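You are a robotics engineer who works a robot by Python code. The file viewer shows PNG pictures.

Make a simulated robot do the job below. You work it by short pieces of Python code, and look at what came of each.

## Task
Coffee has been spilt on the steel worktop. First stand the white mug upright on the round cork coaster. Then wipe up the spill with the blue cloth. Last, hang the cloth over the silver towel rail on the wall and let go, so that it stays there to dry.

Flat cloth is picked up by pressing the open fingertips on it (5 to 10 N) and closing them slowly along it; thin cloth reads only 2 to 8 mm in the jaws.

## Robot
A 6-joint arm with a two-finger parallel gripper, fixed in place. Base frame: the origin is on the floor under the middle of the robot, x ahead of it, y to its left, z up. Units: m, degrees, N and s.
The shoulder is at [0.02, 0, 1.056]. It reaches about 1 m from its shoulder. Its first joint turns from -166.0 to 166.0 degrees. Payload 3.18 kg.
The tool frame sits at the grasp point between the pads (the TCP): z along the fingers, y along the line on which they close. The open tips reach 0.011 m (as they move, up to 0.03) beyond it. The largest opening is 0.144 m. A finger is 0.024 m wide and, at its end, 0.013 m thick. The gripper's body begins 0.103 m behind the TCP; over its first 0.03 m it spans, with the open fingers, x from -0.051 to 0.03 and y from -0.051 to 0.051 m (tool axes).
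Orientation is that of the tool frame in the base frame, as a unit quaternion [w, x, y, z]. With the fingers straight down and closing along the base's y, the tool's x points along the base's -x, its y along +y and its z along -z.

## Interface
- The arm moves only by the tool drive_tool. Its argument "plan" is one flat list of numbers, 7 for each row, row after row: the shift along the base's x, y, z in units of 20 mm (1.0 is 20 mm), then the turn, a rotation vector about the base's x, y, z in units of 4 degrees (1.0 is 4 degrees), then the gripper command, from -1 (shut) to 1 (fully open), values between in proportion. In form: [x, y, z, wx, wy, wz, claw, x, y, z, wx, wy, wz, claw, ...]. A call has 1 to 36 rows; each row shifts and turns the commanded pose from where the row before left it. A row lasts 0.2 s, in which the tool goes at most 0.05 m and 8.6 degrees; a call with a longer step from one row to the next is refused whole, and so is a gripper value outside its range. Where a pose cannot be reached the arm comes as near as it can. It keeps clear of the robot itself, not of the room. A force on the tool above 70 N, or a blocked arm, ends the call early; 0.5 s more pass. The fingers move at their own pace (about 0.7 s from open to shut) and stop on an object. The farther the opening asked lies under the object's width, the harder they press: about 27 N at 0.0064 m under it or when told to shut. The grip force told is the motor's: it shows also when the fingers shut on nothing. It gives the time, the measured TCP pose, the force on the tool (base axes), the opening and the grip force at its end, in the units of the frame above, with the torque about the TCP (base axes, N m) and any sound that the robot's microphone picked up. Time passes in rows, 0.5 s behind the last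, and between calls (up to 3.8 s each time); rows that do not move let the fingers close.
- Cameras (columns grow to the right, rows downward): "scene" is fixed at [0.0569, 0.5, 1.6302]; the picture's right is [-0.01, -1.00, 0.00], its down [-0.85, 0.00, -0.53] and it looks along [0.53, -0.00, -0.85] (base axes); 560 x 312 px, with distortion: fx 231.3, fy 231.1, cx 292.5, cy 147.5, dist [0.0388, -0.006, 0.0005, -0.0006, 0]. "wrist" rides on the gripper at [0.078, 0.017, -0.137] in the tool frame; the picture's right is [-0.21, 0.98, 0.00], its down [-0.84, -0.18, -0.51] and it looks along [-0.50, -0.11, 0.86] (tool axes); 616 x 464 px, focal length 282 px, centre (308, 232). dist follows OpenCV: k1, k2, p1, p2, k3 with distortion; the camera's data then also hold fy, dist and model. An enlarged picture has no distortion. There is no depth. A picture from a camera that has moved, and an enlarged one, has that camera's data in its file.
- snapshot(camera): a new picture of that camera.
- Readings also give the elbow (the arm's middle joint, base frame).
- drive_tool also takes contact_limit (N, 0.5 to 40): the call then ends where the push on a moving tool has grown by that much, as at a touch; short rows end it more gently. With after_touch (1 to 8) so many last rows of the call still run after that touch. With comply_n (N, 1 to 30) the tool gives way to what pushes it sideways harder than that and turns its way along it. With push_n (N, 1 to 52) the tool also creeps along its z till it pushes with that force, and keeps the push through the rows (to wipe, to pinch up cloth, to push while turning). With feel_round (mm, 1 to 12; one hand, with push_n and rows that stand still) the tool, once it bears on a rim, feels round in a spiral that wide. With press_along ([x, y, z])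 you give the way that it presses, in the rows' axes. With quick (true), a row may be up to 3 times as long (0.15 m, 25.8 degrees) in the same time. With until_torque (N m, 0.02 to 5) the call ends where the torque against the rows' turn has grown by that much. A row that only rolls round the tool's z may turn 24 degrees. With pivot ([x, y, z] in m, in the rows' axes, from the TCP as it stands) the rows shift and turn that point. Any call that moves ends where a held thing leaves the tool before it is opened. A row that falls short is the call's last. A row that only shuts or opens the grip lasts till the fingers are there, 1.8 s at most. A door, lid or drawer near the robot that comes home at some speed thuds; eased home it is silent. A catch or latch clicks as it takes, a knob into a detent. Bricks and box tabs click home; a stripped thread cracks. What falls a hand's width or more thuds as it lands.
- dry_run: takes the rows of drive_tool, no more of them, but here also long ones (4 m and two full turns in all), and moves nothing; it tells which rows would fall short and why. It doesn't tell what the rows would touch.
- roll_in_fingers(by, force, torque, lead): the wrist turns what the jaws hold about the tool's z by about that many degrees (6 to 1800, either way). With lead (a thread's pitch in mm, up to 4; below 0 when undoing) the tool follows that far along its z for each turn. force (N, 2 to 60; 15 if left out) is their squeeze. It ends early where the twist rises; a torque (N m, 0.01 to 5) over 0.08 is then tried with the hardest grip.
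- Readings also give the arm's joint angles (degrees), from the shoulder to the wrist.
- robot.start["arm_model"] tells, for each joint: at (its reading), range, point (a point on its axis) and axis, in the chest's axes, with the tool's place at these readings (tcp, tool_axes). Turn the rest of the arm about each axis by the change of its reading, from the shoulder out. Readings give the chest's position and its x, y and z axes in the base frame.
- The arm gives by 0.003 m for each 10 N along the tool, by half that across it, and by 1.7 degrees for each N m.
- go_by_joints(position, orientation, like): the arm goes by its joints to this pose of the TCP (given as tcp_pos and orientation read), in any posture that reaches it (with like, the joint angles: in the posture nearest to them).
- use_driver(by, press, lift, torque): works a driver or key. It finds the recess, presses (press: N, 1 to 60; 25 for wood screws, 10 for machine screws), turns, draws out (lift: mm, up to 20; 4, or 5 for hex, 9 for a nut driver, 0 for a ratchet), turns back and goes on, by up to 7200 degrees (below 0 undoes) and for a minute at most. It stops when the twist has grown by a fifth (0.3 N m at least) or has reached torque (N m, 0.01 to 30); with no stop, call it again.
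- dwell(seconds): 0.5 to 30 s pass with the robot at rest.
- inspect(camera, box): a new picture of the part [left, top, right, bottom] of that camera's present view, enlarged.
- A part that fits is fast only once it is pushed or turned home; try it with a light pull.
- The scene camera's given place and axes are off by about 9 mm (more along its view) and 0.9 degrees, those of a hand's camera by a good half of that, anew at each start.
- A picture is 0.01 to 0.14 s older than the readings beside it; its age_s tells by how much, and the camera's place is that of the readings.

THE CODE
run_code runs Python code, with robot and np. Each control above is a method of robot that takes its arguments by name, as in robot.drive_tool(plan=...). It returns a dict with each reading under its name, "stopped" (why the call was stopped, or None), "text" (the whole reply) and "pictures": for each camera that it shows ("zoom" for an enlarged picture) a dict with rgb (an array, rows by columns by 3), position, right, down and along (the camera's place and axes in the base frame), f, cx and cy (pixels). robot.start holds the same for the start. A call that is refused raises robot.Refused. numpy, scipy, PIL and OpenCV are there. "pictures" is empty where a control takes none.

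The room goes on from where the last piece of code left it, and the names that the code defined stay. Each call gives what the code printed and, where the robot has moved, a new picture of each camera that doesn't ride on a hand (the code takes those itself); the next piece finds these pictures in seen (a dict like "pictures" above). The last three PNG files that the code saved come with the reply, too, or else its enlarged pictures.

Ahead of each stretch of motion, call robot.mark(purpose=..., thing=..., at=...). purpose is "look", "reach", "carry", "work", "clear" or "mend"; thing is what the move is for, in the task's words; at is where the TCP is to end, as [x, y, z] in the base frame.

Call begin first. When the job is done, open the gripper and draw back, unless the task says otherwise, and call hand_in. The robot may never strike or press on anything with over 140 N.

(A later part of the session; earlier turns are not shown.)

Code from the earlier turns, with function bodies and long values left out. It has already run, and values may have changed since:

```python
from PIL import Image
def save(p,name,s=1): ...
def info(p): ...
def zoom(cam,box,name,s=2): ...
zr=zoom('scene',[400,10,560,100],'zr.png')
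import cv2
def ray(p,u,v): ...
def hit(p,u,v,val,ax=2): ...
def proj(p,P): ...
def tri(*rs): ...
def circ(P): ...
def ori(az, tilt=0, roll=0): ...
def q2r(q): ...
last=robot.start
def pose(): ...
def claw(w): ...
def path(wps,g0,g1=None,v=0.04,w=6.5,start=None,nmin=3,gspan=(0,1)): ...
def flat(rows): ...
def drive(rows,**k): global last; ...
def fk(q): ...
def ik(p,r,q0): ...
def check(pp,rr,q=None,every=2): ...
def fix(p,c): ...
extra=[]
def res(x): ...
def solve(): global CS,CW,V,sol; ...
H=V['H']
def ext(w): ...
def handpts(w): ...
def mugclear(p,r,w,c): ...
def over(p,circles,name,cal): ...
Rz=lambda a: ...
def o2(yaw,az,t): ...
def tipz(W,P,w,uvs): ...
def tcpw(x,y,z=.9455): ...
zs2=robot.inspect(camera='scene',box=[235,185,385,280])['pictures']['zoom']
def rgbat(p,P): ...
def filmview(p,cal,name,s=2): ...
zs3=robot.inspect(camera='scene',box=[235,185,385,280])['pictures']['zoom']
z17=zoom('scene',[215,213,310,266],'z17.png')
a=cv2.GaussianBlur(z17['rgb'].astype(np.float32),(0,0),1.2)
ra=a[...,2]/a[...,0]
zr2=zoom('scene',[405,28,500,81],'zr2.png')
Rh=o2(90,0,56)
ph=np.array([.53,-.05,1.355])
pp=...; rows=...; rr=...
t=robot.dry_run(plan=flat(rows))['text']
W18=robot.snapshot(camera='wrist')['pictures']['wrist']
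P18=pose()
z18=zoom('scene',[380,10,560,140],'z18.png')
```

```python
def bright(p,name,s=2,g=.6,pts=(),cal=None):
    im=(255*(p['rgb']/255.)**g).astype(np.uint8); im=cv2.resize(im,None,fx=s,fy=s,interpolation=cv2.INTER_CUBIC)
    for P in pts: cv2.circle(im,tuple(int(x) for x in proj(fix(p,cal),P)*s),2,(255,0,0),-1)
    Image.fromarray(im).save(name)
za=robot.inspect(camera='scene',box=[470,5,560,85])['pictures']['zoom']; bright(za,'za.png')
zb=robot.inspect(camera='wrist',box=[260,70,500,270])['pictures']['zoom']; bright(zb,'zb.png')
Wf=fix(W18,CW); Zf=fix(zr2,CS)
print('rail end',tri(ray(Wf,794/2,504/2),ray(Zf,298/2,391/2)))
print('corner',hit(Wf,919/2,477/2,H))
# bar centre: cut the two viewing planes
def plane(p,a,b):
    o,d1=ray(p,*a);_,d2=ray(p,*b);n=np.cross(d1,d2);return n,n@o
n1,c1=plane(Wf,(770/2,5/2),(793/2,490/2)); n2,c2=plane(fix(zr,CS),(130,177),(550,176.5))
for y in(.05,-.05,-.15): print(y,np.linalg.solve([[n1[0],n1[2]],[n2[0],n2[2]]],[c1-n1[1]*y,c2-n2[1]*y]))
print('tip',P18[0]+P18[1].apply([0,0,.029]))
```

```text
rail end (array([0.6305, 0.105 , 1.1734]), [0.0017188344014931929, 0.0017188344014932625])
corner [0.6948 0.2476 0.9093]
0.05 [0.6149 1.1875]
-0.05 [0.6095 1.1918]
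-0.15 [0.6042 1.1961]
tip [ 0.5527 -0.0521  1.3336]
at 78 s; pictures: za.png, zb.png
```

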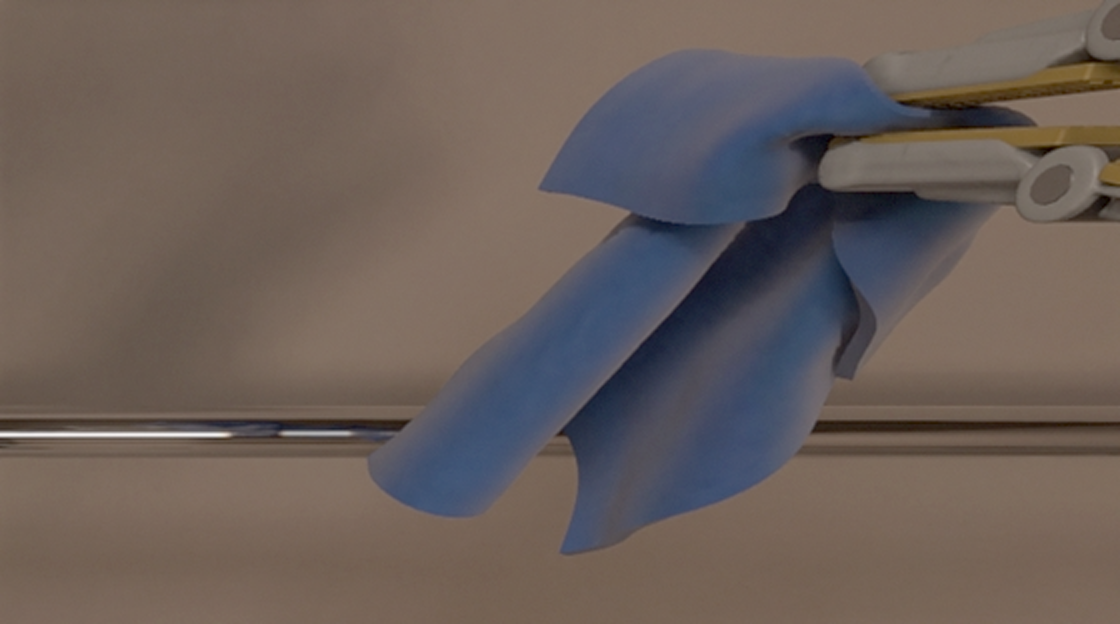

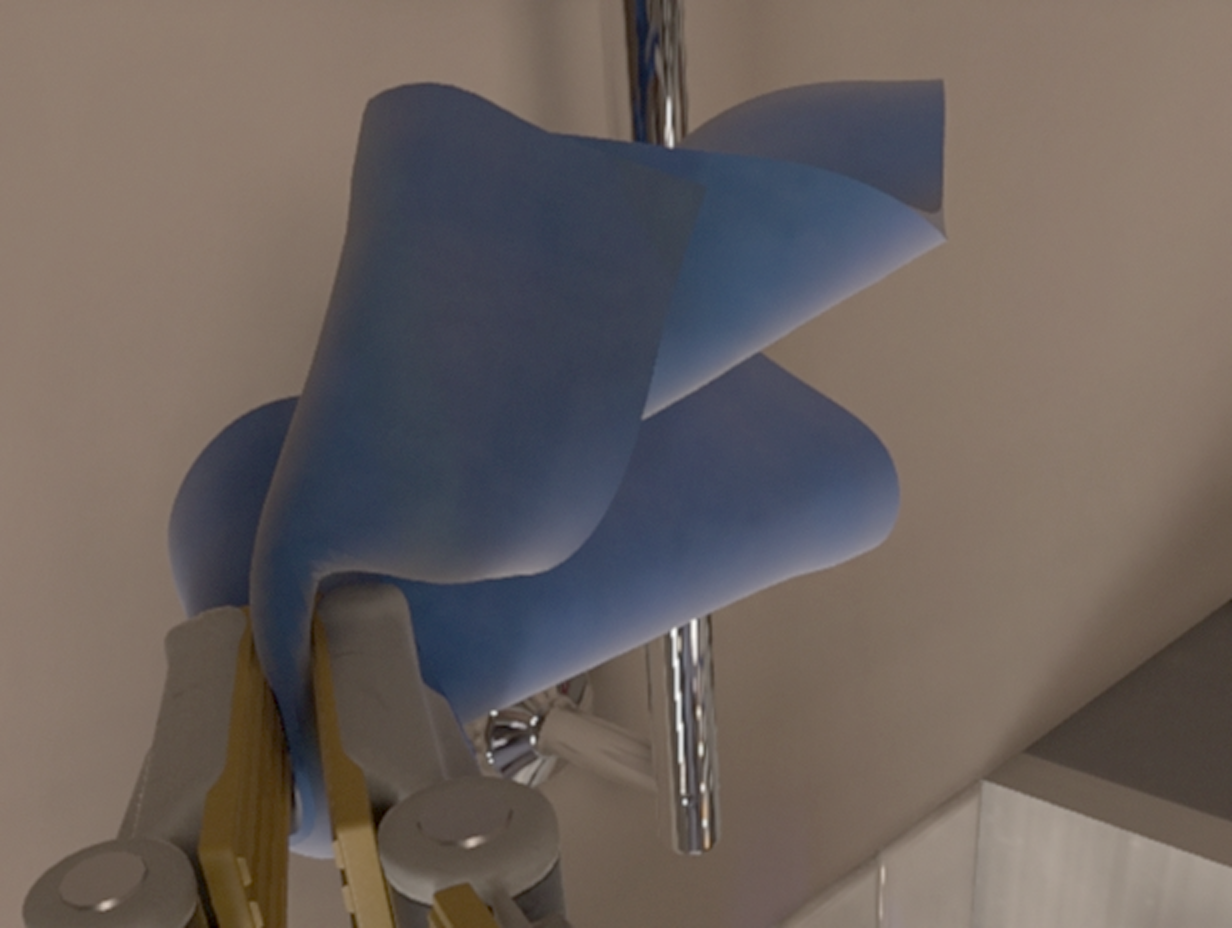

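```python
def ex1(cs,cw,v):
    B=fix(zb,cw);Z=fix(zr2,cs)
    e,de=tri(ray(B,696/2,845/2),ray(Z,298/2,391/2)); f,df=tri(ray(B,535/2,727/2),ray(Z,295/2,238/2))
    c=hit(B,980/2,781/2,v['H']); c2=hit(fix(z18,cs),18/2,466/2,v['H'])
    ex1.e,ex1.f=e,f
    n,cc=plane(B,(654/2,2),(696/2,830/2))
    return [de[0]*2/.002,df[0]*2/.003,(e[2]-f[2])/.002,(f[0]-v['Xw']-.003)/.004,(c[0]-v['Xw'])/.003,(c[1]-c2[1])/.003,(n@(e+[0,-.25,0])-cc)/.002]
extra[:]=[ex1]; solve(); print(ex1.e,ex1.f)
A=fix(za,CS);B=fix(zb,CW)
for n,a,b in[('low corner',(562,554),(946,240)),('left fold',(440,505),(885,490)),('near wing corner',(852,380),(700,188)),('far wing top',(690,55),(180,520)),('finger',(822,170),(400,590))]:
    print(n,tri(ray(A,a[0]/2,a[1]/2),ray(B,b[0]/2,b[1]/2)))
for t in[(-.012,.003,.029),(-.012,.016,.029),(-.012,-.016,.029)]: print(proj(A,P18[0]+P18[1].apply(t))*2)
tip=P18[0]+P18[1].apply([0,0,.029])
def onsphere(p,u,v,R):
    o,d=ray(p,u/2,v/2); b=d@(tip-o); D=b*b-((tip-o)**2).sum()+R*R
    return [o+d*(b+s*np.sqrt(max(D,0))) for s in(-1,1)]
print('other corner',onsphere(B,943,80,.15),onsphere(B,943,80,.16)); print('far wing corner',onsphere(A,538,189,.092))
```

```text
[-0.0025  0.0003  0.0204] [-0.1977  0.2639 -0.1289] [-0.0005 -0.0035  0.0001] [0.3738 0.0996 0.1356]
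{'H': (0.9097, 0.0021), 'Xw': (0.6962, 0.0024), 'mx': (0.3407, 0.0015), 'my': (0.6807, 0.0013), 'mr': (0.0395, 0.0003), 'mh': (0.094, 0.0015), 'br': (0.0377, 0.001), 'cx': (0.2009, 0.0012), 'cy': (0.7801, 0.0018), 'cr': (0.0498, 0.0004), 'pw': (0.0116, 0.0003), 'pe': (0.0103, 0.0013), 'pb': (-0.0469, 0.0015), 'ct': (0.0049, 0.001)}
[-0.5  0.1  2.3 -0.4  0.5 -0.2 -0.2 -1.2  0.   1.1  0.3  0.4  0.1 -0.4
 -0.1 -0.3 -0.1 -0.4 -0.5  0.5  0.2  0.4  0.5  0.6 -0.8  0.7 -1.1 -0.4
  0.3 -0.6  0.5 -0.1 -0.1  0.1 -0.4  0.2 -0.1 -0.3 -0.1  0.1  0.   0.2
 -0.4 -0.3  0.1 -0.3 -0.2  0.2 -0.2 -0.5  0.3  0.7  0.6  0.2  0.3  0.2
  0.1  0.1  0.3  0.1 -0.1  0.1  0.6  0.4 -0.3 -0.2 -0.4  0.  -0.1 -0.1
 -0.1  0.2  0.4 -0.2  0.2 -0.6 -0.2 -0.1  0.1  0.2 -0.7  0.9  0.6 -0.1
 -0.5  0.3  0.5 -0.2  0.1 -0.2 -0.7 -0.7  0.8  0.1  0.3 -0.3  0.4  0.2
  0.1 -0.9  0.1  0.7  1.   0.3 -0.1 -1.4  0.7 -0.9  0.9]
[0.6309 0.1053 1.1725] [0.6935 0.0864 1.1728]
low corner (array([ 0.5455, -0.0739,  1.1926]), [0.0010571471514951543, 0.0010571471514952083])
left fold (array([ 0.5532, -0.0298,  1.2023]), [0.002254394810129822, 0.002254394810129813])
near wing corner (array([ 0.537 , -0.0992,  1.2644]), [0.0004622127519198267, 0.0004622127519197746])
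far wing top (array([ 0.6214, -0.0535,  1.313 ]), [0.0015634631880889827, 0.0015634631880887808])
finger (array([ 0.5569, -0.0547,  1.3138]), [0.003635065769720868, 0.003635065769720789])
[833.8144 136.1414]
[812.8258 189.666 ]
[865.3096  55.8232]
other corner [array([ 0.4304, -0.1281,  1.3757]), array([ 0.5496, -0.0983,  1.1909])] [array([ 0.4233, -0.1298,  1.3867]), array([ 0.5566, -0.0965,  1.1799])]
far wing corner [array([0.541 , 0.0384, 1.3221]), array([ 0.6209, -0.0398,  1.273 ])]
at 78 s; pictures: none, as the robot has not moved
```

```python
def tcp_of(tip,R): return np.array(tip)-R.apply([0,0,.029])
g=tcp_of([.673,-.06,1.328],Rh)
rows,pp,rr=path([(tcp_of([.61,-.056,1.357],Rh),Rh),(tcp_of([.664,-.06,1.356],Rh),Rh),(g,Rh)],-1,v=.018,w=5)
print(np.array([pp[i]+rr[i].apply([0,0,.029]) for i in range(len(pp))])); check(pp,rr,every=4)
t=robot.dry_run(plan=flat(rows))['text']; print(t)
if t.startswith('every row'):
    robot.mark(purpose='carry',thing='blue cloth',at=[float(x) for x in g])
    drive(rows); print(last['stopped'])
```

```text
[[ 0.5527 -0.0521  1.3336]
 [ 0.5564 -0.0523  1.3353]
 [ 0.5654 -0.0529  1.3396]
 [ 0.5799 -0.0539  1.3461]
 [ 0.5963 -0.055   1.3526]
 [ 0.6131 -0.0562  1.3579]
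 [ 0.6303 -0.0576  1.3618]
 [ 0.6479 -0.0589  1.3628]
 [ 0.6638 -0.06    1.3562]
 [ 0.6705 -0.0602  1.3419]
 [ 0.6724 -0.0601  1.3321]
 [ 0.673  -0.06    1.328 ]]
0 [ 0.5286 -0.0522  1.3497] [  10.  -12.  100.   15.   37. -108.] 0.0
4 [ 0.5723 -0.055   1.3688] [   9.   -5.   90.   12.   40. -105.] 0.0
8 [ 0.6398 -0.06    1.3724] [   9.    5.   78.   11.   41. -103.] 0.0
11 [ 0.649  -0.06    1.3442] [   8.    6.   82.   12.   37. -104.] 0.0
every row is in reach
time: 80.6
tcp_pos: [0.6498, -0.0593, 1.3467]
orientation: [-0.334, 0.625, -0.622, 0.333]
contact_force: [0.2, -0.4, -0.7]
torque: [0.06, 0.0, 0.0]
opening: 0.006
grip_force: 5.7
joint angles: [8.3, 5.7, 0.0, 82.4, 11.9, 36.5, -104.4]
elbow: [0.0964, -0.0104, 1.4437]
joints allow a turn about the tool's z of: [270.0, -70.0]

None
at 81 s; pictures: scene
```

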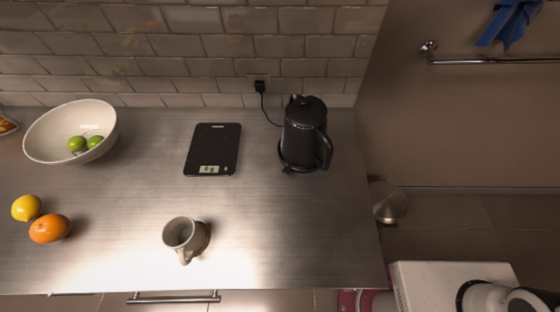

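```python
def look2(sb=[410,0,560,100],wb=[200,30,560,330]):
    global za,zb
    za=robot.inspect(camera='scene',box=sb)['pictures']['zoom']; bright(za,'za.png')
    zb=robot.inspect(camera='wrist',box=wb)['pictures']['zoom']; bright(zb,'zb.png')
look2()
```

```text
at 81 s; pictures: za.png, zb.png
```

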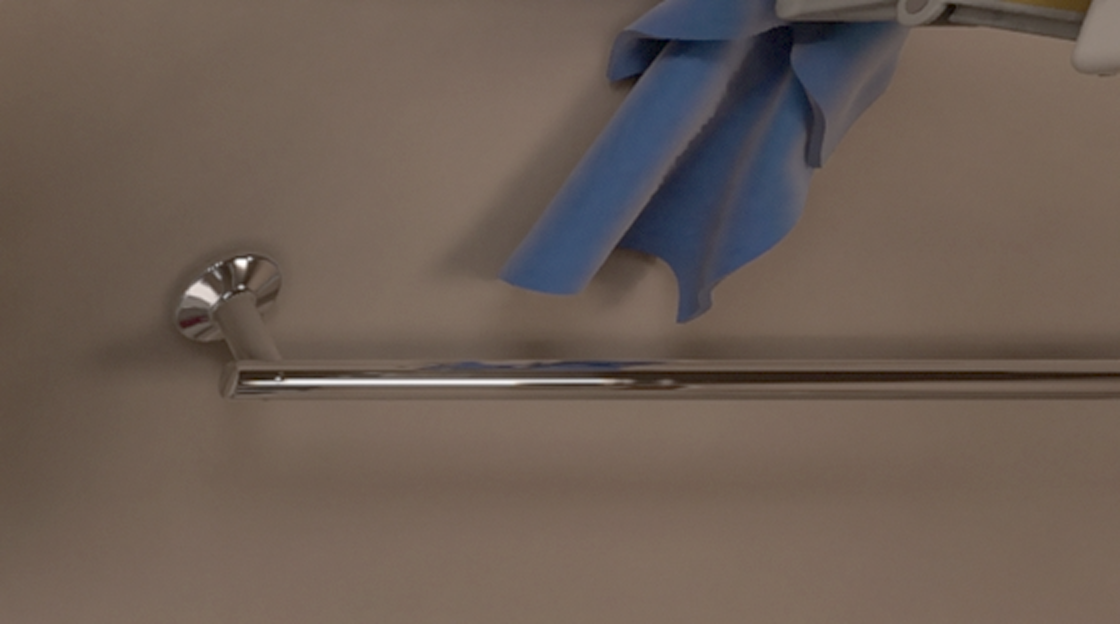

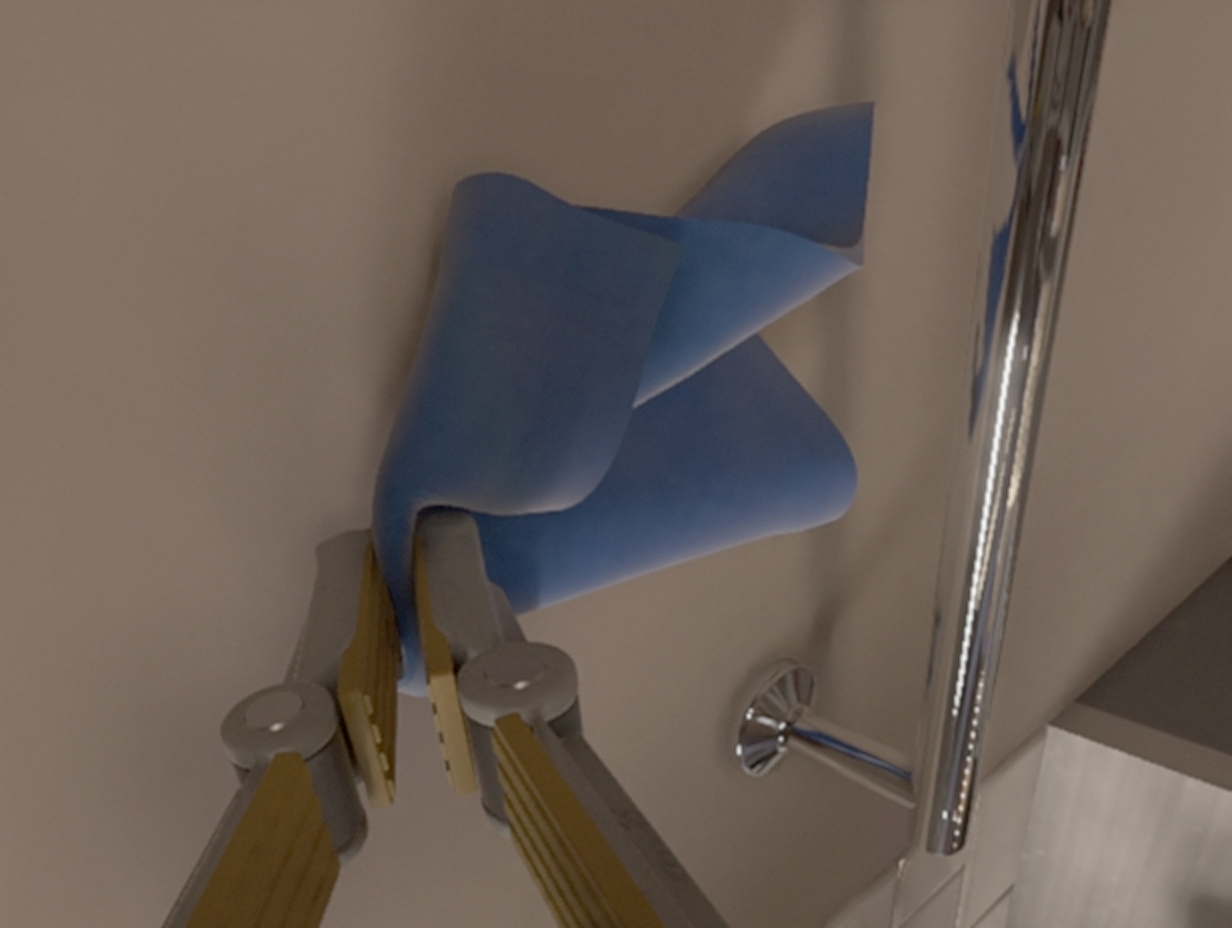

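```python
A=fix(za,CS);B=fix(zb,CW)
lc=tri(ray(A,340,161.5),ray(B,431.5,132.5)); print(lc, tri(ray(A,230/2,380/2),ray(B,945/2,848/2)))
Rt=lambda t:o2(90,0,t)
wp=[([.669,-.06,1.272],56),([.651,-.06,1.238],53),([.618,-.06,1.226],48),([.588,-.06,1.198],43)]
rows,pp,rr=path([(tcp_of(a,Rt(t)),Rt(t)) for a,t in wp],-1,v=.013,w=3)
check(pp,rr,every=4)
t=robot.dry_run(plan=flat(rows))['text']; print(t)
if t.startswith('every row') and lc[0][0]>.648:
    robot.mark(purpose='carry',thing='blue cloth',at=[float(x) for x in pp[-1]])
    drive(rows); print(last['stopped'])
```

```text
(array([ 0.6471, -0.0904,  1.1983]), [0.005884137019200409, 0.005884137019200383]) (array([0.6297, 0.1057, 1.1732]), [0.0008236570759600785, 0.0008236570759600308])
0 [ 0.6498 -0.0593  1.3467] [   8.    6.   82.   12.   37. -105.] 0.0
4 [ 0.6486 -0.0598  1.3127] [   8.    5.   89.   14.   31. -106.] 0.0
8 [ 0.6362 -0.06    1.2643] [   9.    4.   97.   16.   26. -110.] 0.0
12 [ 0.592  -0.06    1.2432] [   9.    1.  100.   12.   33. -107.] 0.0
16 [ 0.5682 -0.06    1.2192] [   9.   -0.  103.   11.   35. -106.] 0.0
every row is in reach
at 81 s; pictures: scene
```

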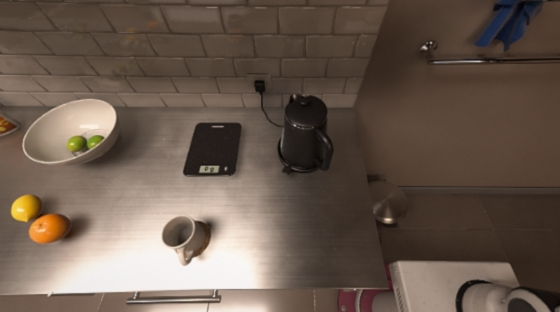

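```python
look2([420,20,560,110],[140,30,520,330])
```

```text
at 81 s; pictures: za.png, zb.png
```

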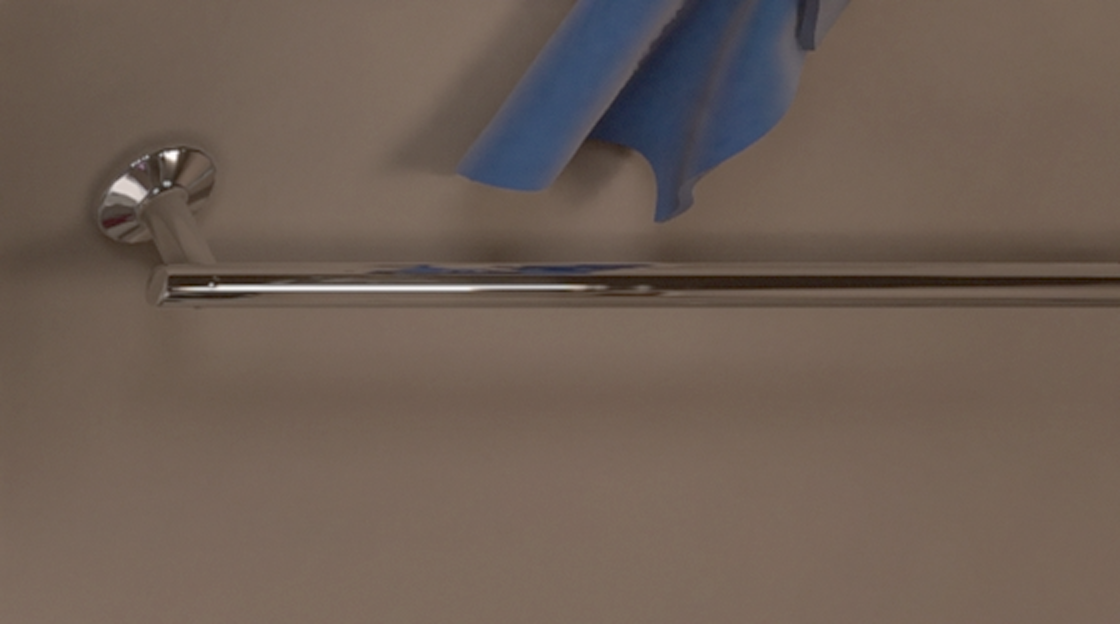

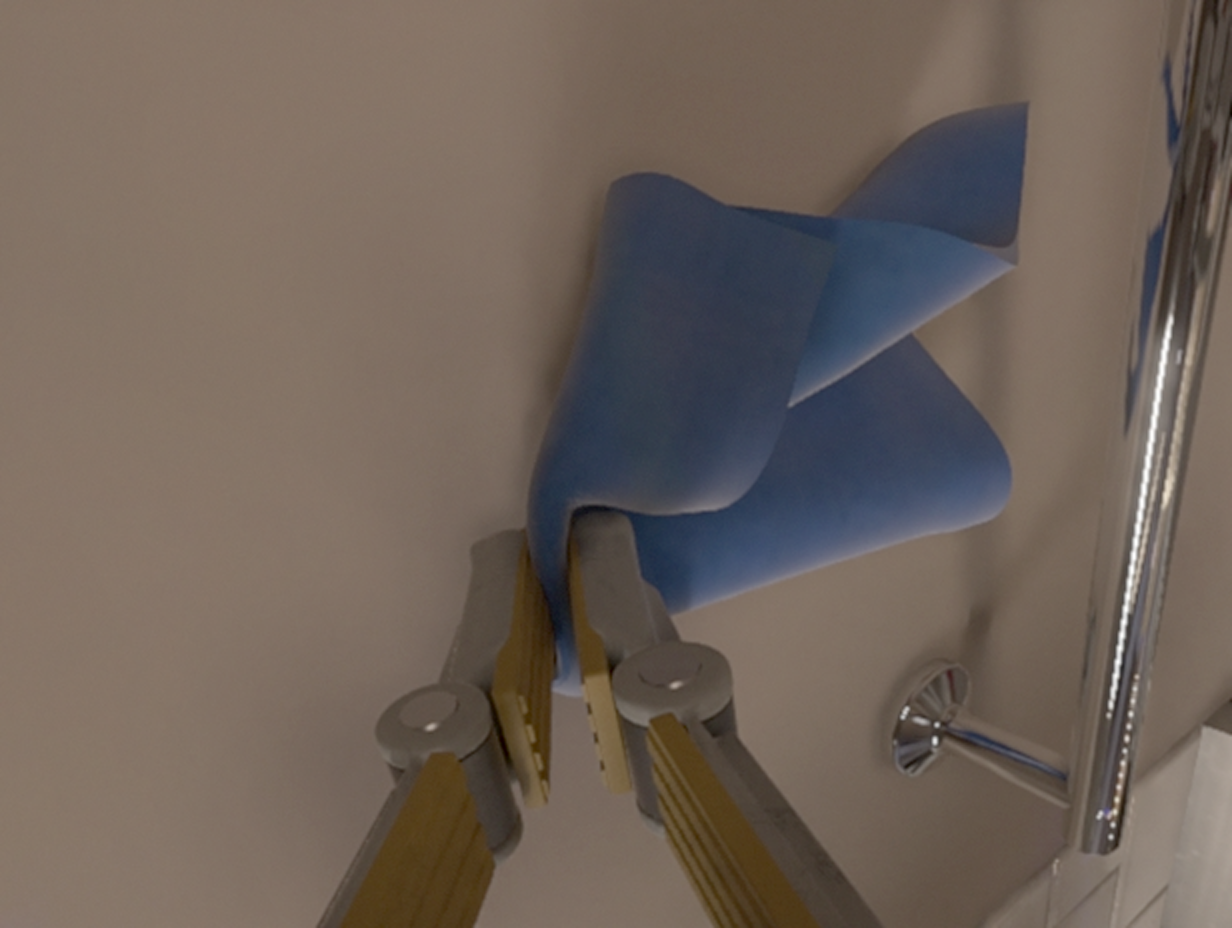

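```python
A=fix(za,CS);B=fix(zb,CW)
tip=pose()[0]+pose()[1].apply([0,0,.029]); print(tip)
for a in[(656,222),(694,204),(694,184),(770,130)]:
    for b in[(1028,103),(1017,265)]:
        P,e=tri(ray(A,a[0]/2,a[1]/2),ray(B,b[0]/2,b[1]/2)); print(a,b,P,round(e[0]*2,4),round(np.linalg.norm(P-tip),3))
for R in(.125,.14,.155): print(R,onsphere(A,656,222,R)[1],onsphere(B,1017,265,R)[1],onsphere(B,1028,103,R)[1],onsphere(A,535,190,R)[1],onsphere(B,1005,505,R)[1])
print(tri(ray(A,810/2,50/2),ray(B,833/2,245/2)))
```

```text
[ 0.6739 -0.0592  1.3306]
(656, 222) (1028, 103) [ 0.6678 -0.1185  1.1761] 0.002 0.166
(656, 222) (1017, 265) [ 0.6478 -0.0902  1.1979] 0.0113 0.139
(694, 204) (1028, 103) [ 0.6595 -0.1197  1.1903] 0.0026 0.153
(694, 204) (1017, 265) [ 0.641  -0.093   1.2103] 0.0099 0.129
(694, 184) (1028, 103) [ 0.6609 -0.1184  1.1948] 0.0103 0.149
(694, 184) (1017, 265) [ 0.6428 -0.0922  1.214 ] 0.0025 0.125
(770, 130) (1028, 103) [ 0.6466 -0.1195  1.2249] 0.0176 0.125
(770, 130) (1017, 265) [ 0.6316 -0.0966  1.2402] 0.0063 0.107
0.125 [ 0.6041 -0.0515  1.2234] [ 0.6445 -0.0914  1.2135] [ 0.6328 -0.1242  1.2321] [ 0.631  -0.0206  1.2182] [ 0.6451 -0.033   1.2118]
0.14 [ 0.639  -0.0876  1.198 ] [ 0.6561 -0.0866  1.1945] [ 0.6472 -0.122   1.2084] [ 0.6703 -0.057   1.1907] [ 0.6545 -0.0244  1.1964]
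0.155 [ 0.6582 -0.1074  1.1841] [ 0.6664 -0.0822  1.1775] [ 0.659  -0.1202  1.1889] [ 0.6895 -0.0749  1.1772] [ 0.6632 -0.0165  1.182 ]
(array([ 0.6551, -0.1068,  1.2601]), [0.0007836541537755564, 0.0007836541537758278])
at 81 s; pictures: none, as the robot has not moved
```

```python
g=tcp_of([.676,-.06,1.262],Rh)
rows,pp,rr=path([(tcp_of([.677,-.06,1.305],Rh),Rh),(g,Rh)],-1,v=.014)
robot.mark(purpose='carry',thing='blue cloth',at=[float(x) for x in g])
drive(rows); print(last['stopped'])
look2([420,10,560,100],[200,30,580,330])
```

```text
time: 82.8
tcp_pos: [0.6501, -0.0597, 1.2774]
orientation: [0.33, -0.623, 0.627, -0.332]
contact_force: [0.1, -0.6, -0.3]
torque: [0.02, 0.01, -0.01]
opening: 0.006
grip_force: 5.7
joint angles: [8.1, 5.7, 0.0, 93.6, 14.8, 26.0, -107.7]
elbow: [0.0964, -0.0104, 1.4437]
joints allow a turn about the tool's z of: [280.0, -60.0]

None
at 83 s; pictures: scene, za.png, zb.png
```

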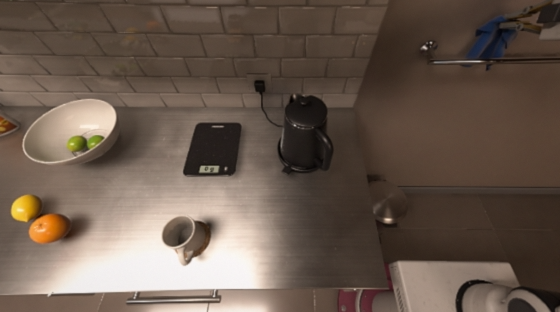

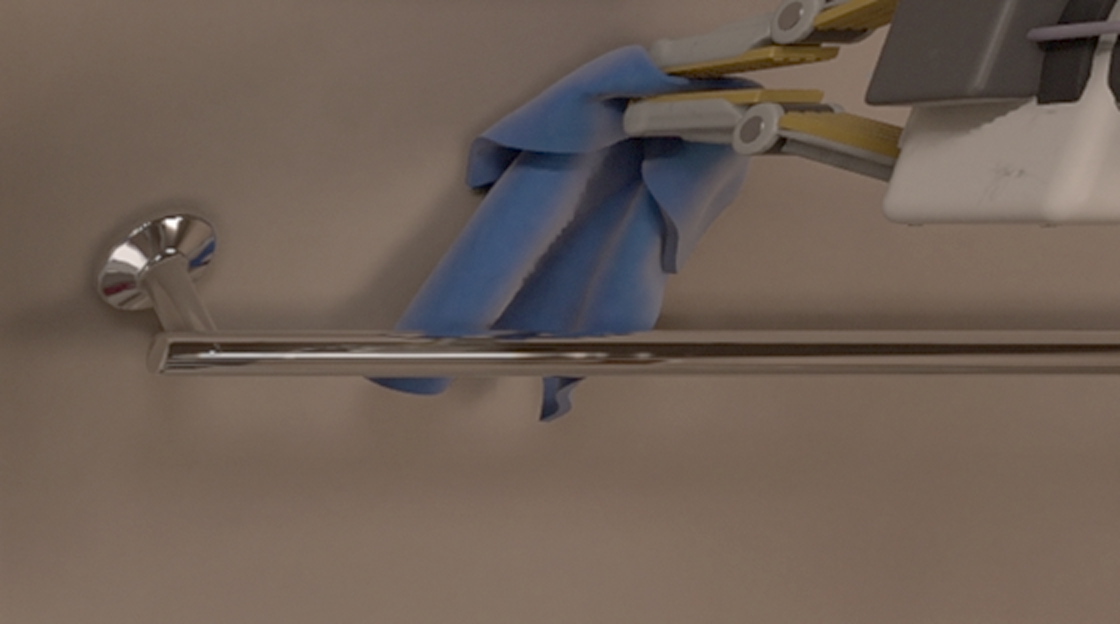

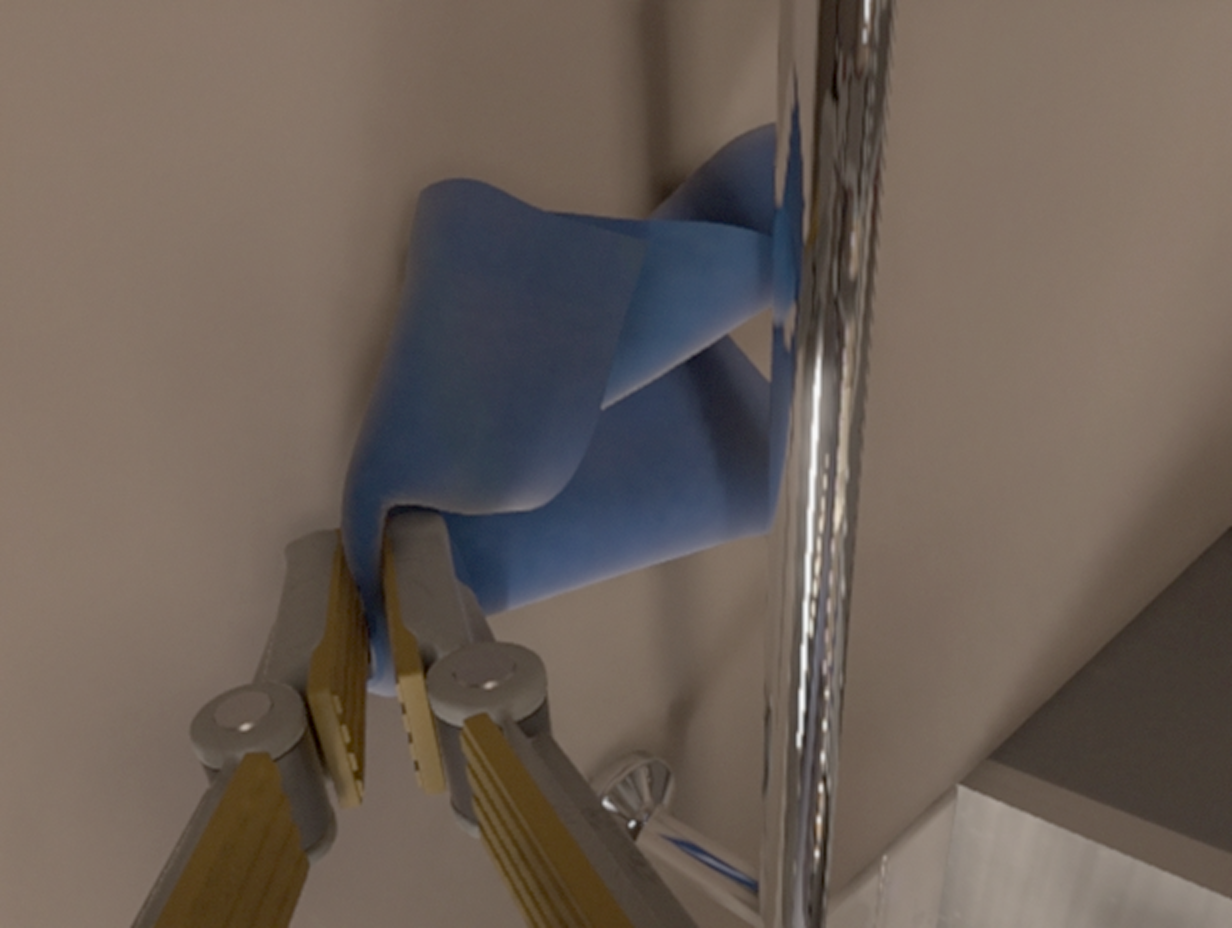

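```python
wp=[([.645,-.06,1.25],53),([.613,-.06,1.229],48),([.588,-.06,1.197],43)]
rows,pp,rr=path([(tcp_of(a,Rt(t)),Rt(t)) for a,t in wp],-1,v=.012,w=3)
robot.mark(purpose='carry',thing='blue cloth',at=[float(x) for x in pp[-1]])
drive(rows); print(last['stopped'])
look2([420,15,560,105],[130,30,510,330])
```

```text
time: 85.6
tcp_pos: [0.5694, -0.0583, 1.2182]
orientation: [0.259, -0.658, 0.658, -0.261]
contact_force: [0.1, -0.5, -0.6]
torque: [-0.01, -0.04, 0.02]
opening: 0.006
grip_force: 5.3
joint angles: [9.2, -0.3, 0.0, 103.1, 11.0, 35.0, -105.8]
elbow: [0.0566, -0.0035, 1.4496]
joints allow a turn about the tool's z of: [280.0, -60.0]

None
at 86 s; pictures: scene, za.png, zb.png
```

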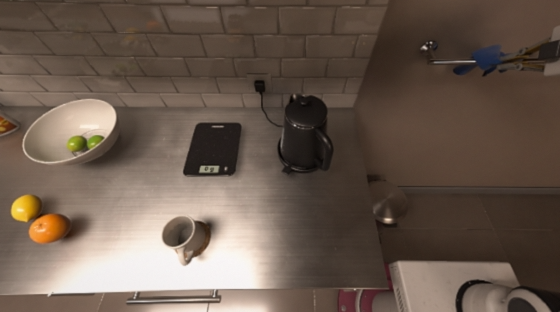

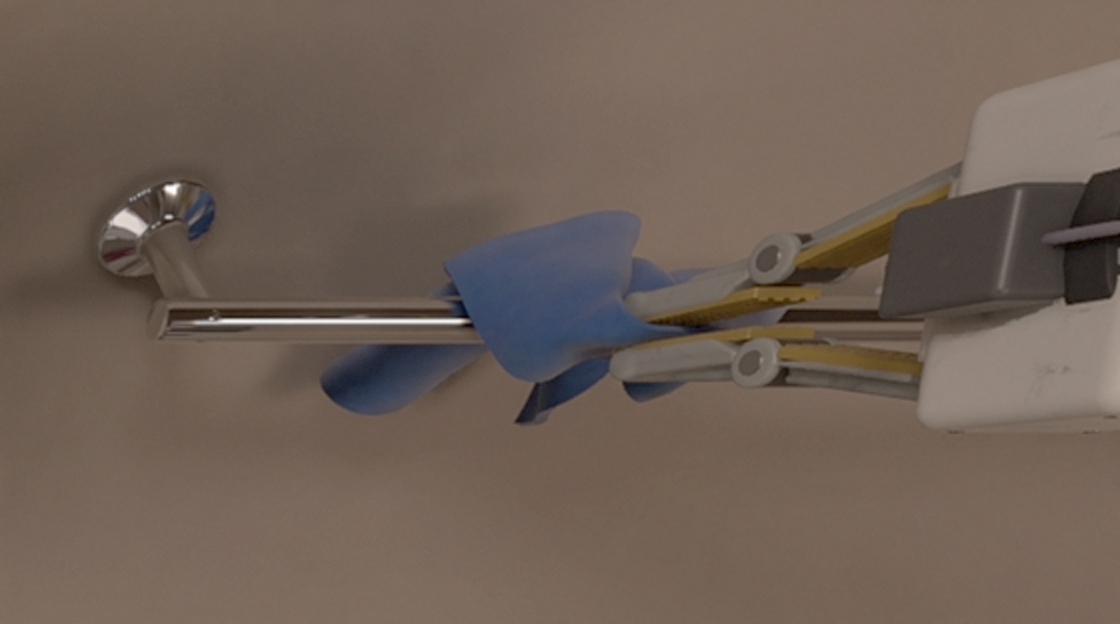

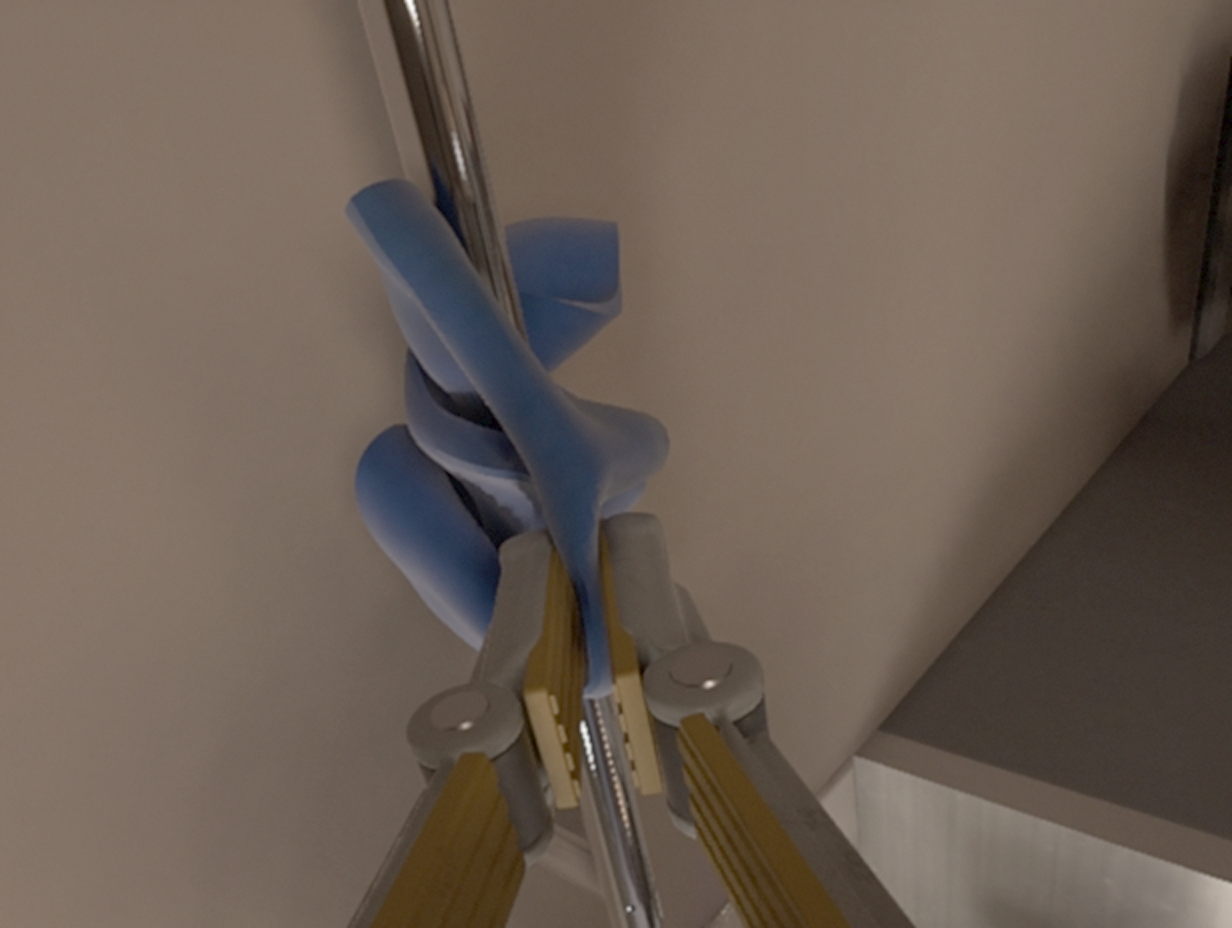

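```python
A=fix(za,CS);B=fix(zb,CW)
print(tri(ray(A,516/2,423/2),ray(B,617/2,223/2)),tri(ray(A,630/2,215/2),ray(B,365/2,465/2)))
wp=[([.583,-.059,1.18],45),([.585,-.059,1.16],48)]
rows,pp,rr=path([(tcp_of(a,Rt(t)),Rt(t)) for a,t in wp],-1,v=.01,w=3)
robot.mark(purpose='carry',thing='blue cloth',at=[float(x) for x in pp[-1]])
drive(rows); print(last['stopped'])
look2([420,20,560,110],[90,30,470,330])
```

```text
(array([ 0.659 , -0.1115,  1.0924]), [0.001173697368208457, 0.0011736973682087114]) (array([ 0.6554, -0.0799,  1.2031]), [0.0017131448571935874, 0.0017131448571935759])
time: 87.5
tcp_pos: [0.5609, -0.0603, 1.1789]
orientation: [-0.287, 0.647, -0.646, 0.286]
contact_force: [-0.7, -0.9, 0.6]
torque: [0.03, -0.02, -0.03]
opening: 0.006
grip_force: 6.0
joint angles: [9.9, -1.8, 0.0, 114.2, 20.6, 21.5, -116.0]
elbow: [0.0442, -0.0049, 1.4498]
joints allow a turn about the tool's z of: [290.0, -50.0]

None
at 87 s; pictures: scene, za.png, zb.png
```

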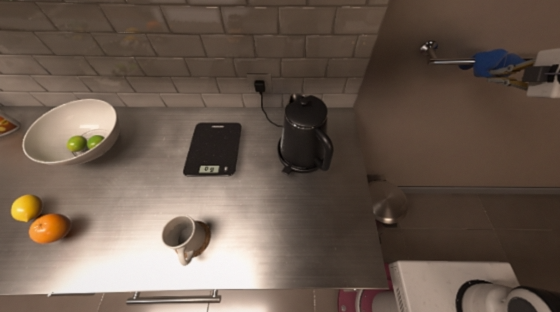

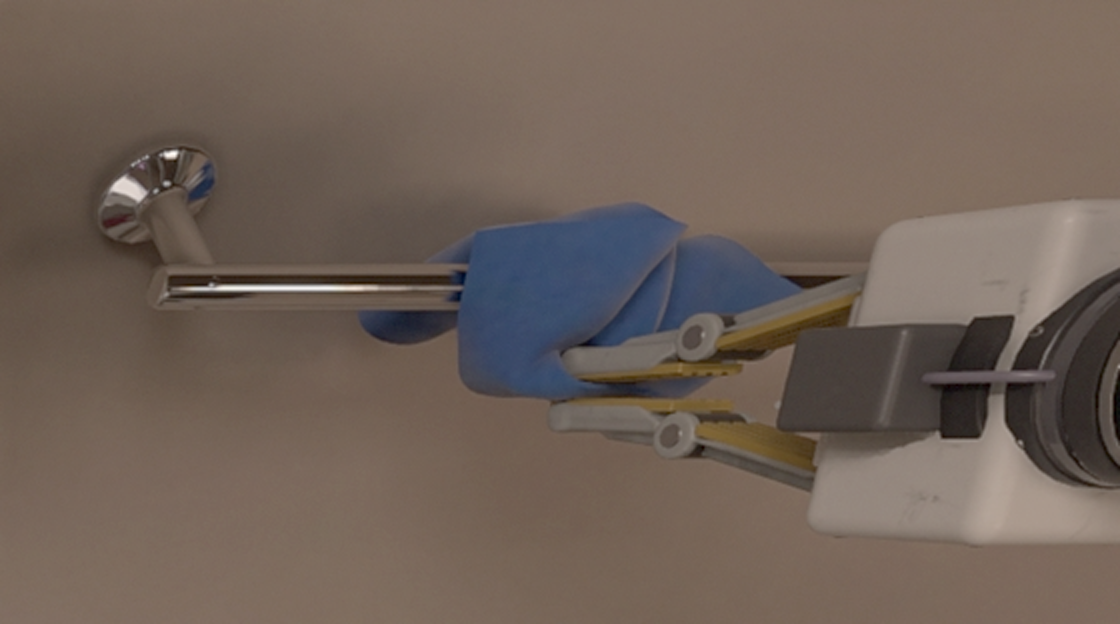

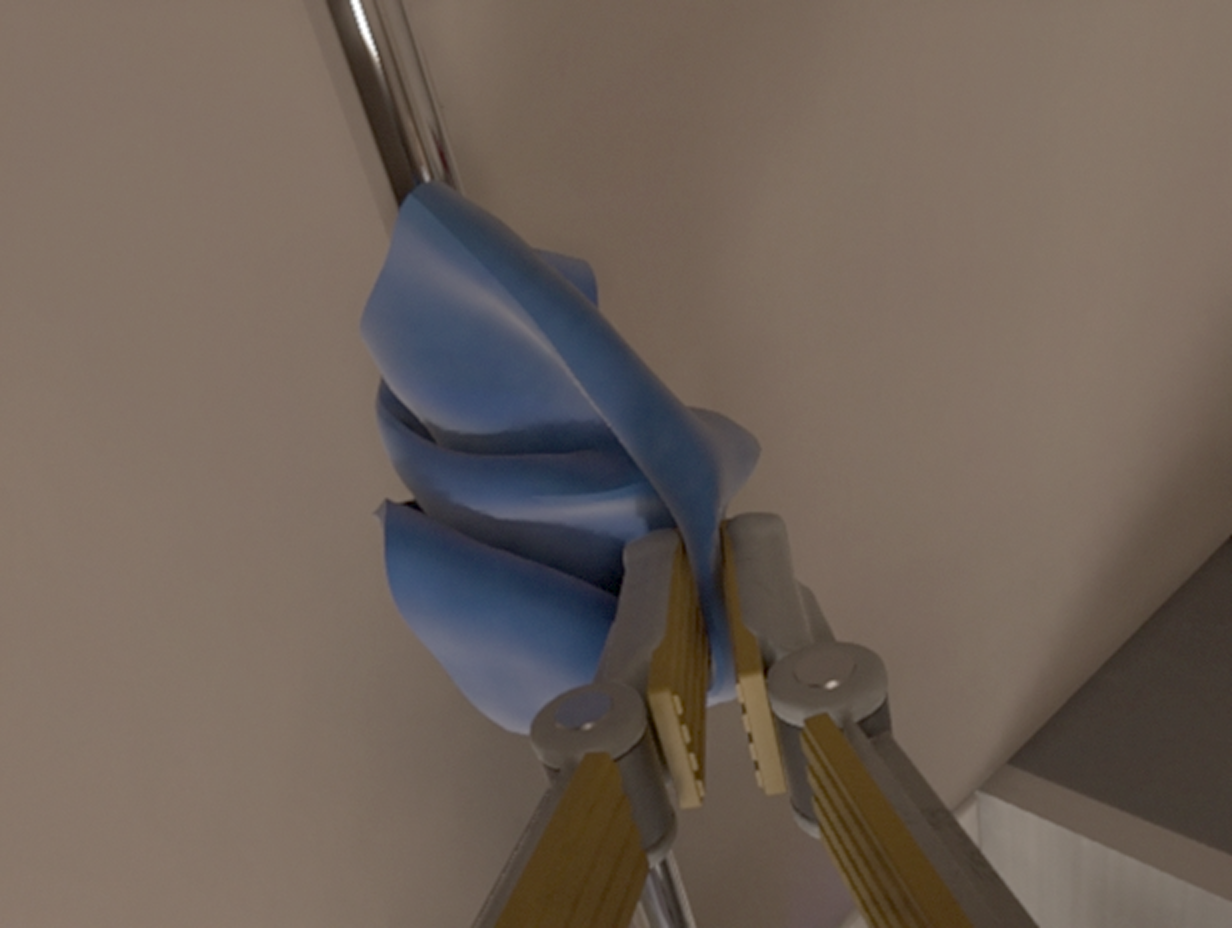

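```python
A=fix(za,CS);B=fix(zb,CW)
tip=pose()[0]+pose()[1].apply([0,0,.029]); print(tip)
for y in(-.10,-.11,-.12): print('corner',hit(B,593/2,262/2,y,1))
for x in(.66,.67,.68): print('corner',hit(B,593/2,262/2,x,0),'fold',hit(A,370/2,335/2,x,0))
for a,b in[((686,225),(387,500)),((630,203),(378,512)),((715,236),(362,325)),((676,250),(378,400))]: print(a,b,tri(ray(A,a[0]/2,a[1]/2),ray(B,b[0]/2,b[1]/2)))
bar=[[.6305,y,1.173+.012] for y in np.arange(-.16,.05,.02)]
z1=robot.inspect(camera='scene',box=[450,38,540,88])['pictures']['zoom']; bright(z1,'z1.png',pts=bar,cal=CS)
z2=robot.inspect(camera='wrist',box=[150,70,400,270])['pictures']['zoom']; bright(z2,'z2.png',pts=bar,cal=CW)
```

```text
[ 0.5824 -0.0602  1.1594]
corner [ 0.7774 -0.1     1.0351]
corner [ 0.6992 -0.11    1.0883]
corner [ 0.621  -0.12    1.1415]
corner [ 0.66  -0.115  1.115] fold [ 0.66   -0.0239  1.1243]
corner [ 0.67   -0.1137  1.1082] fold [ 0.67   -0.0328  1.116 ]
corner [ 0.68   -0.1125  1.1014] fold [ 0.68   -0.0417  1.1078]
(686, 225) (387, 500) (array([ 0.6278, -0.0893,  1.2028]), [0.0017154716183723027, 0.0017154716183720691])
(630, 203) (378, 512) (array([ 0.6493, -0.0808,  1.1983]), [0.000994940285881703, 0.0009949402858815363])
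(715, 236) (362, 325) (array([ 0.6419, -0.1201,  1.1883]), [0.0009527591813727867, 0.0009527591813726681])
(676, 250) (378, 400) (array([ 0.638 , -0.1046,  1.1887]), [0.0027075272776652917, 0.0027075272776654943])
at 87 s; pictures: z1.png, z2.png
```

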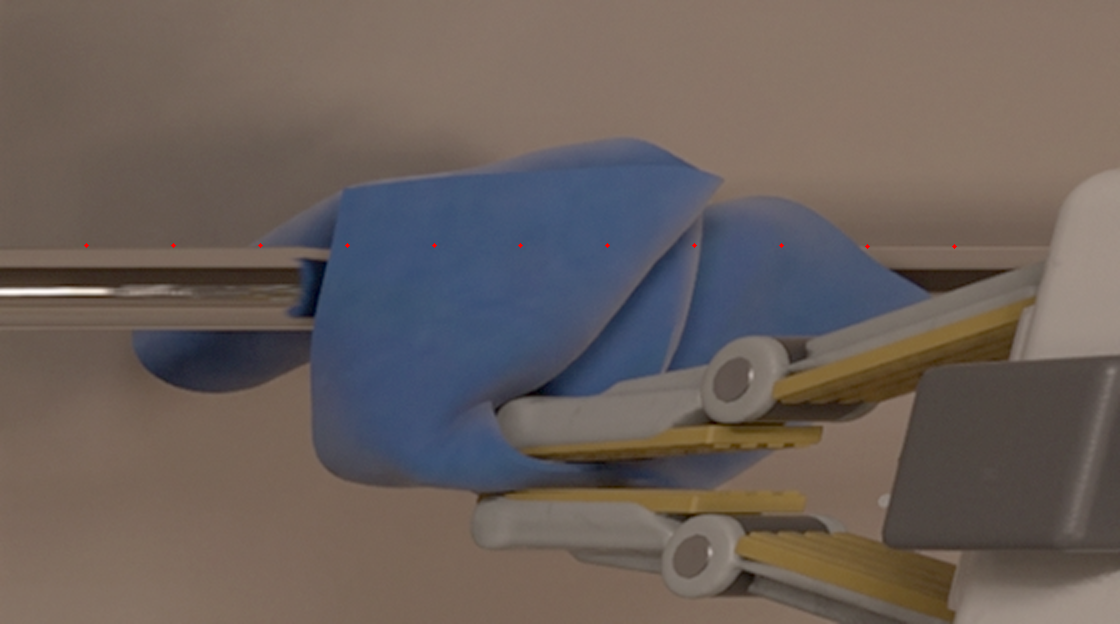

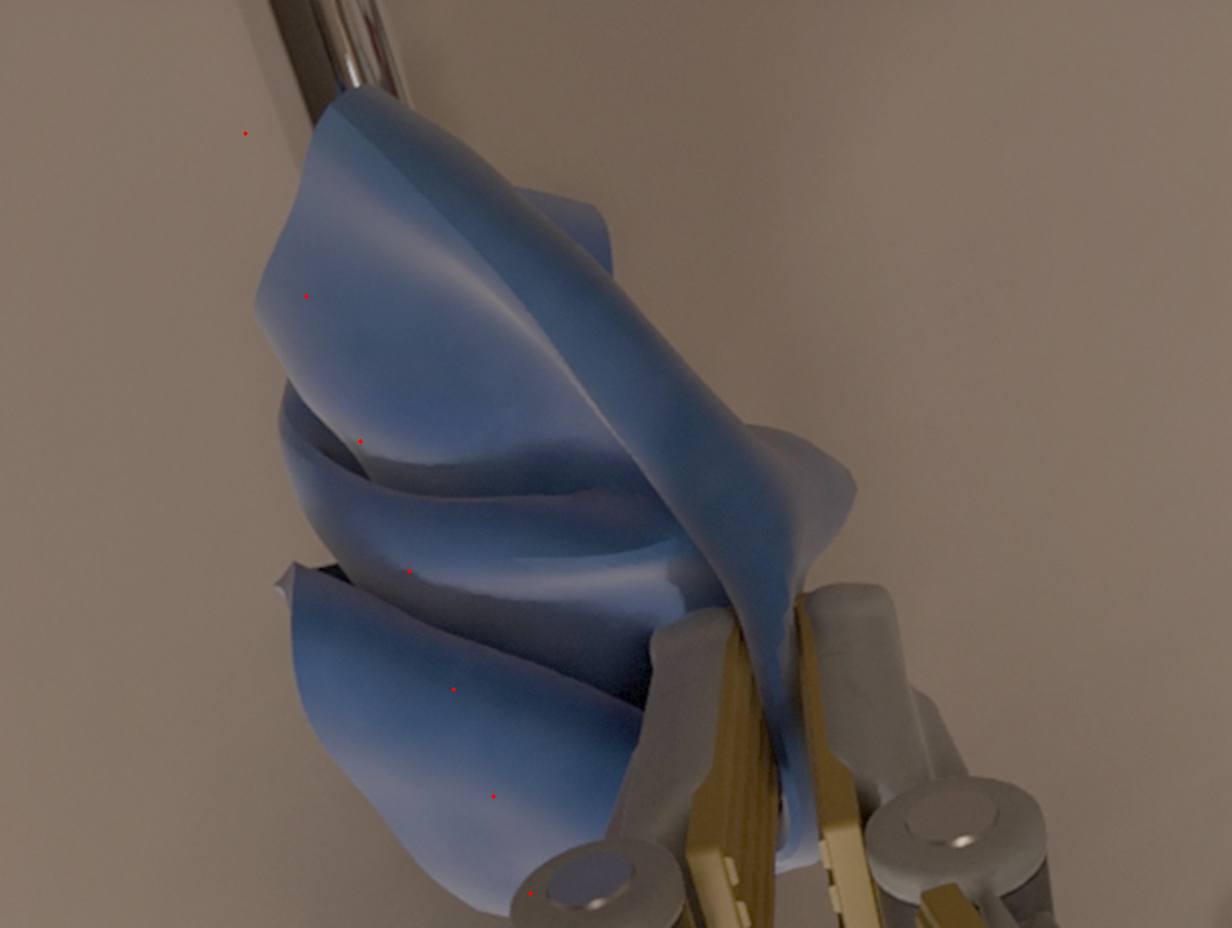

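```python
g=tcp_of([.5925,-.06,1.174],Rt(48))
rows,pp,rr=path([(g,Rt(48))],-1,v=.008,w=3)
robot.mark(purpose='carry',thing='blue cloth',at=[float(x) for x in g])
drive(rows); print(last['stopped'])
z1=robot.inspect(camera='scene',box=[450,38,540,88])['pictures']['zoom']; bright(z1,'z1.png',pts=bar,cal=CS)
z2=robot.inspect(camera='wrist',box=[150,70,400,270])['pictures']['zoom']; bright(z2,'z2.png',pts=bar,cal=CW)
```

```text
time: 88.8
tcp_pos: [0.5732, -0.0612, 1.1936]
orientation: [-0.287, 0.647, -0.646, 0.286]
contact_force: [-0.4, -0.7, 0.7]
torque: [0.0, 0.01, -0.01]
opening: 0.006
grip_force: 5.4
joint angles: [9.8, -1.0, 0.0, 110.8, 18.3, 24.0, -113.5]
elbow: [0.0495, -0.0035, 1.4475]
joints allow a turn about the tool's z of: [280.0, -60.0]

None
at 89 s; pictures: scene, z1.png, z2.png
```

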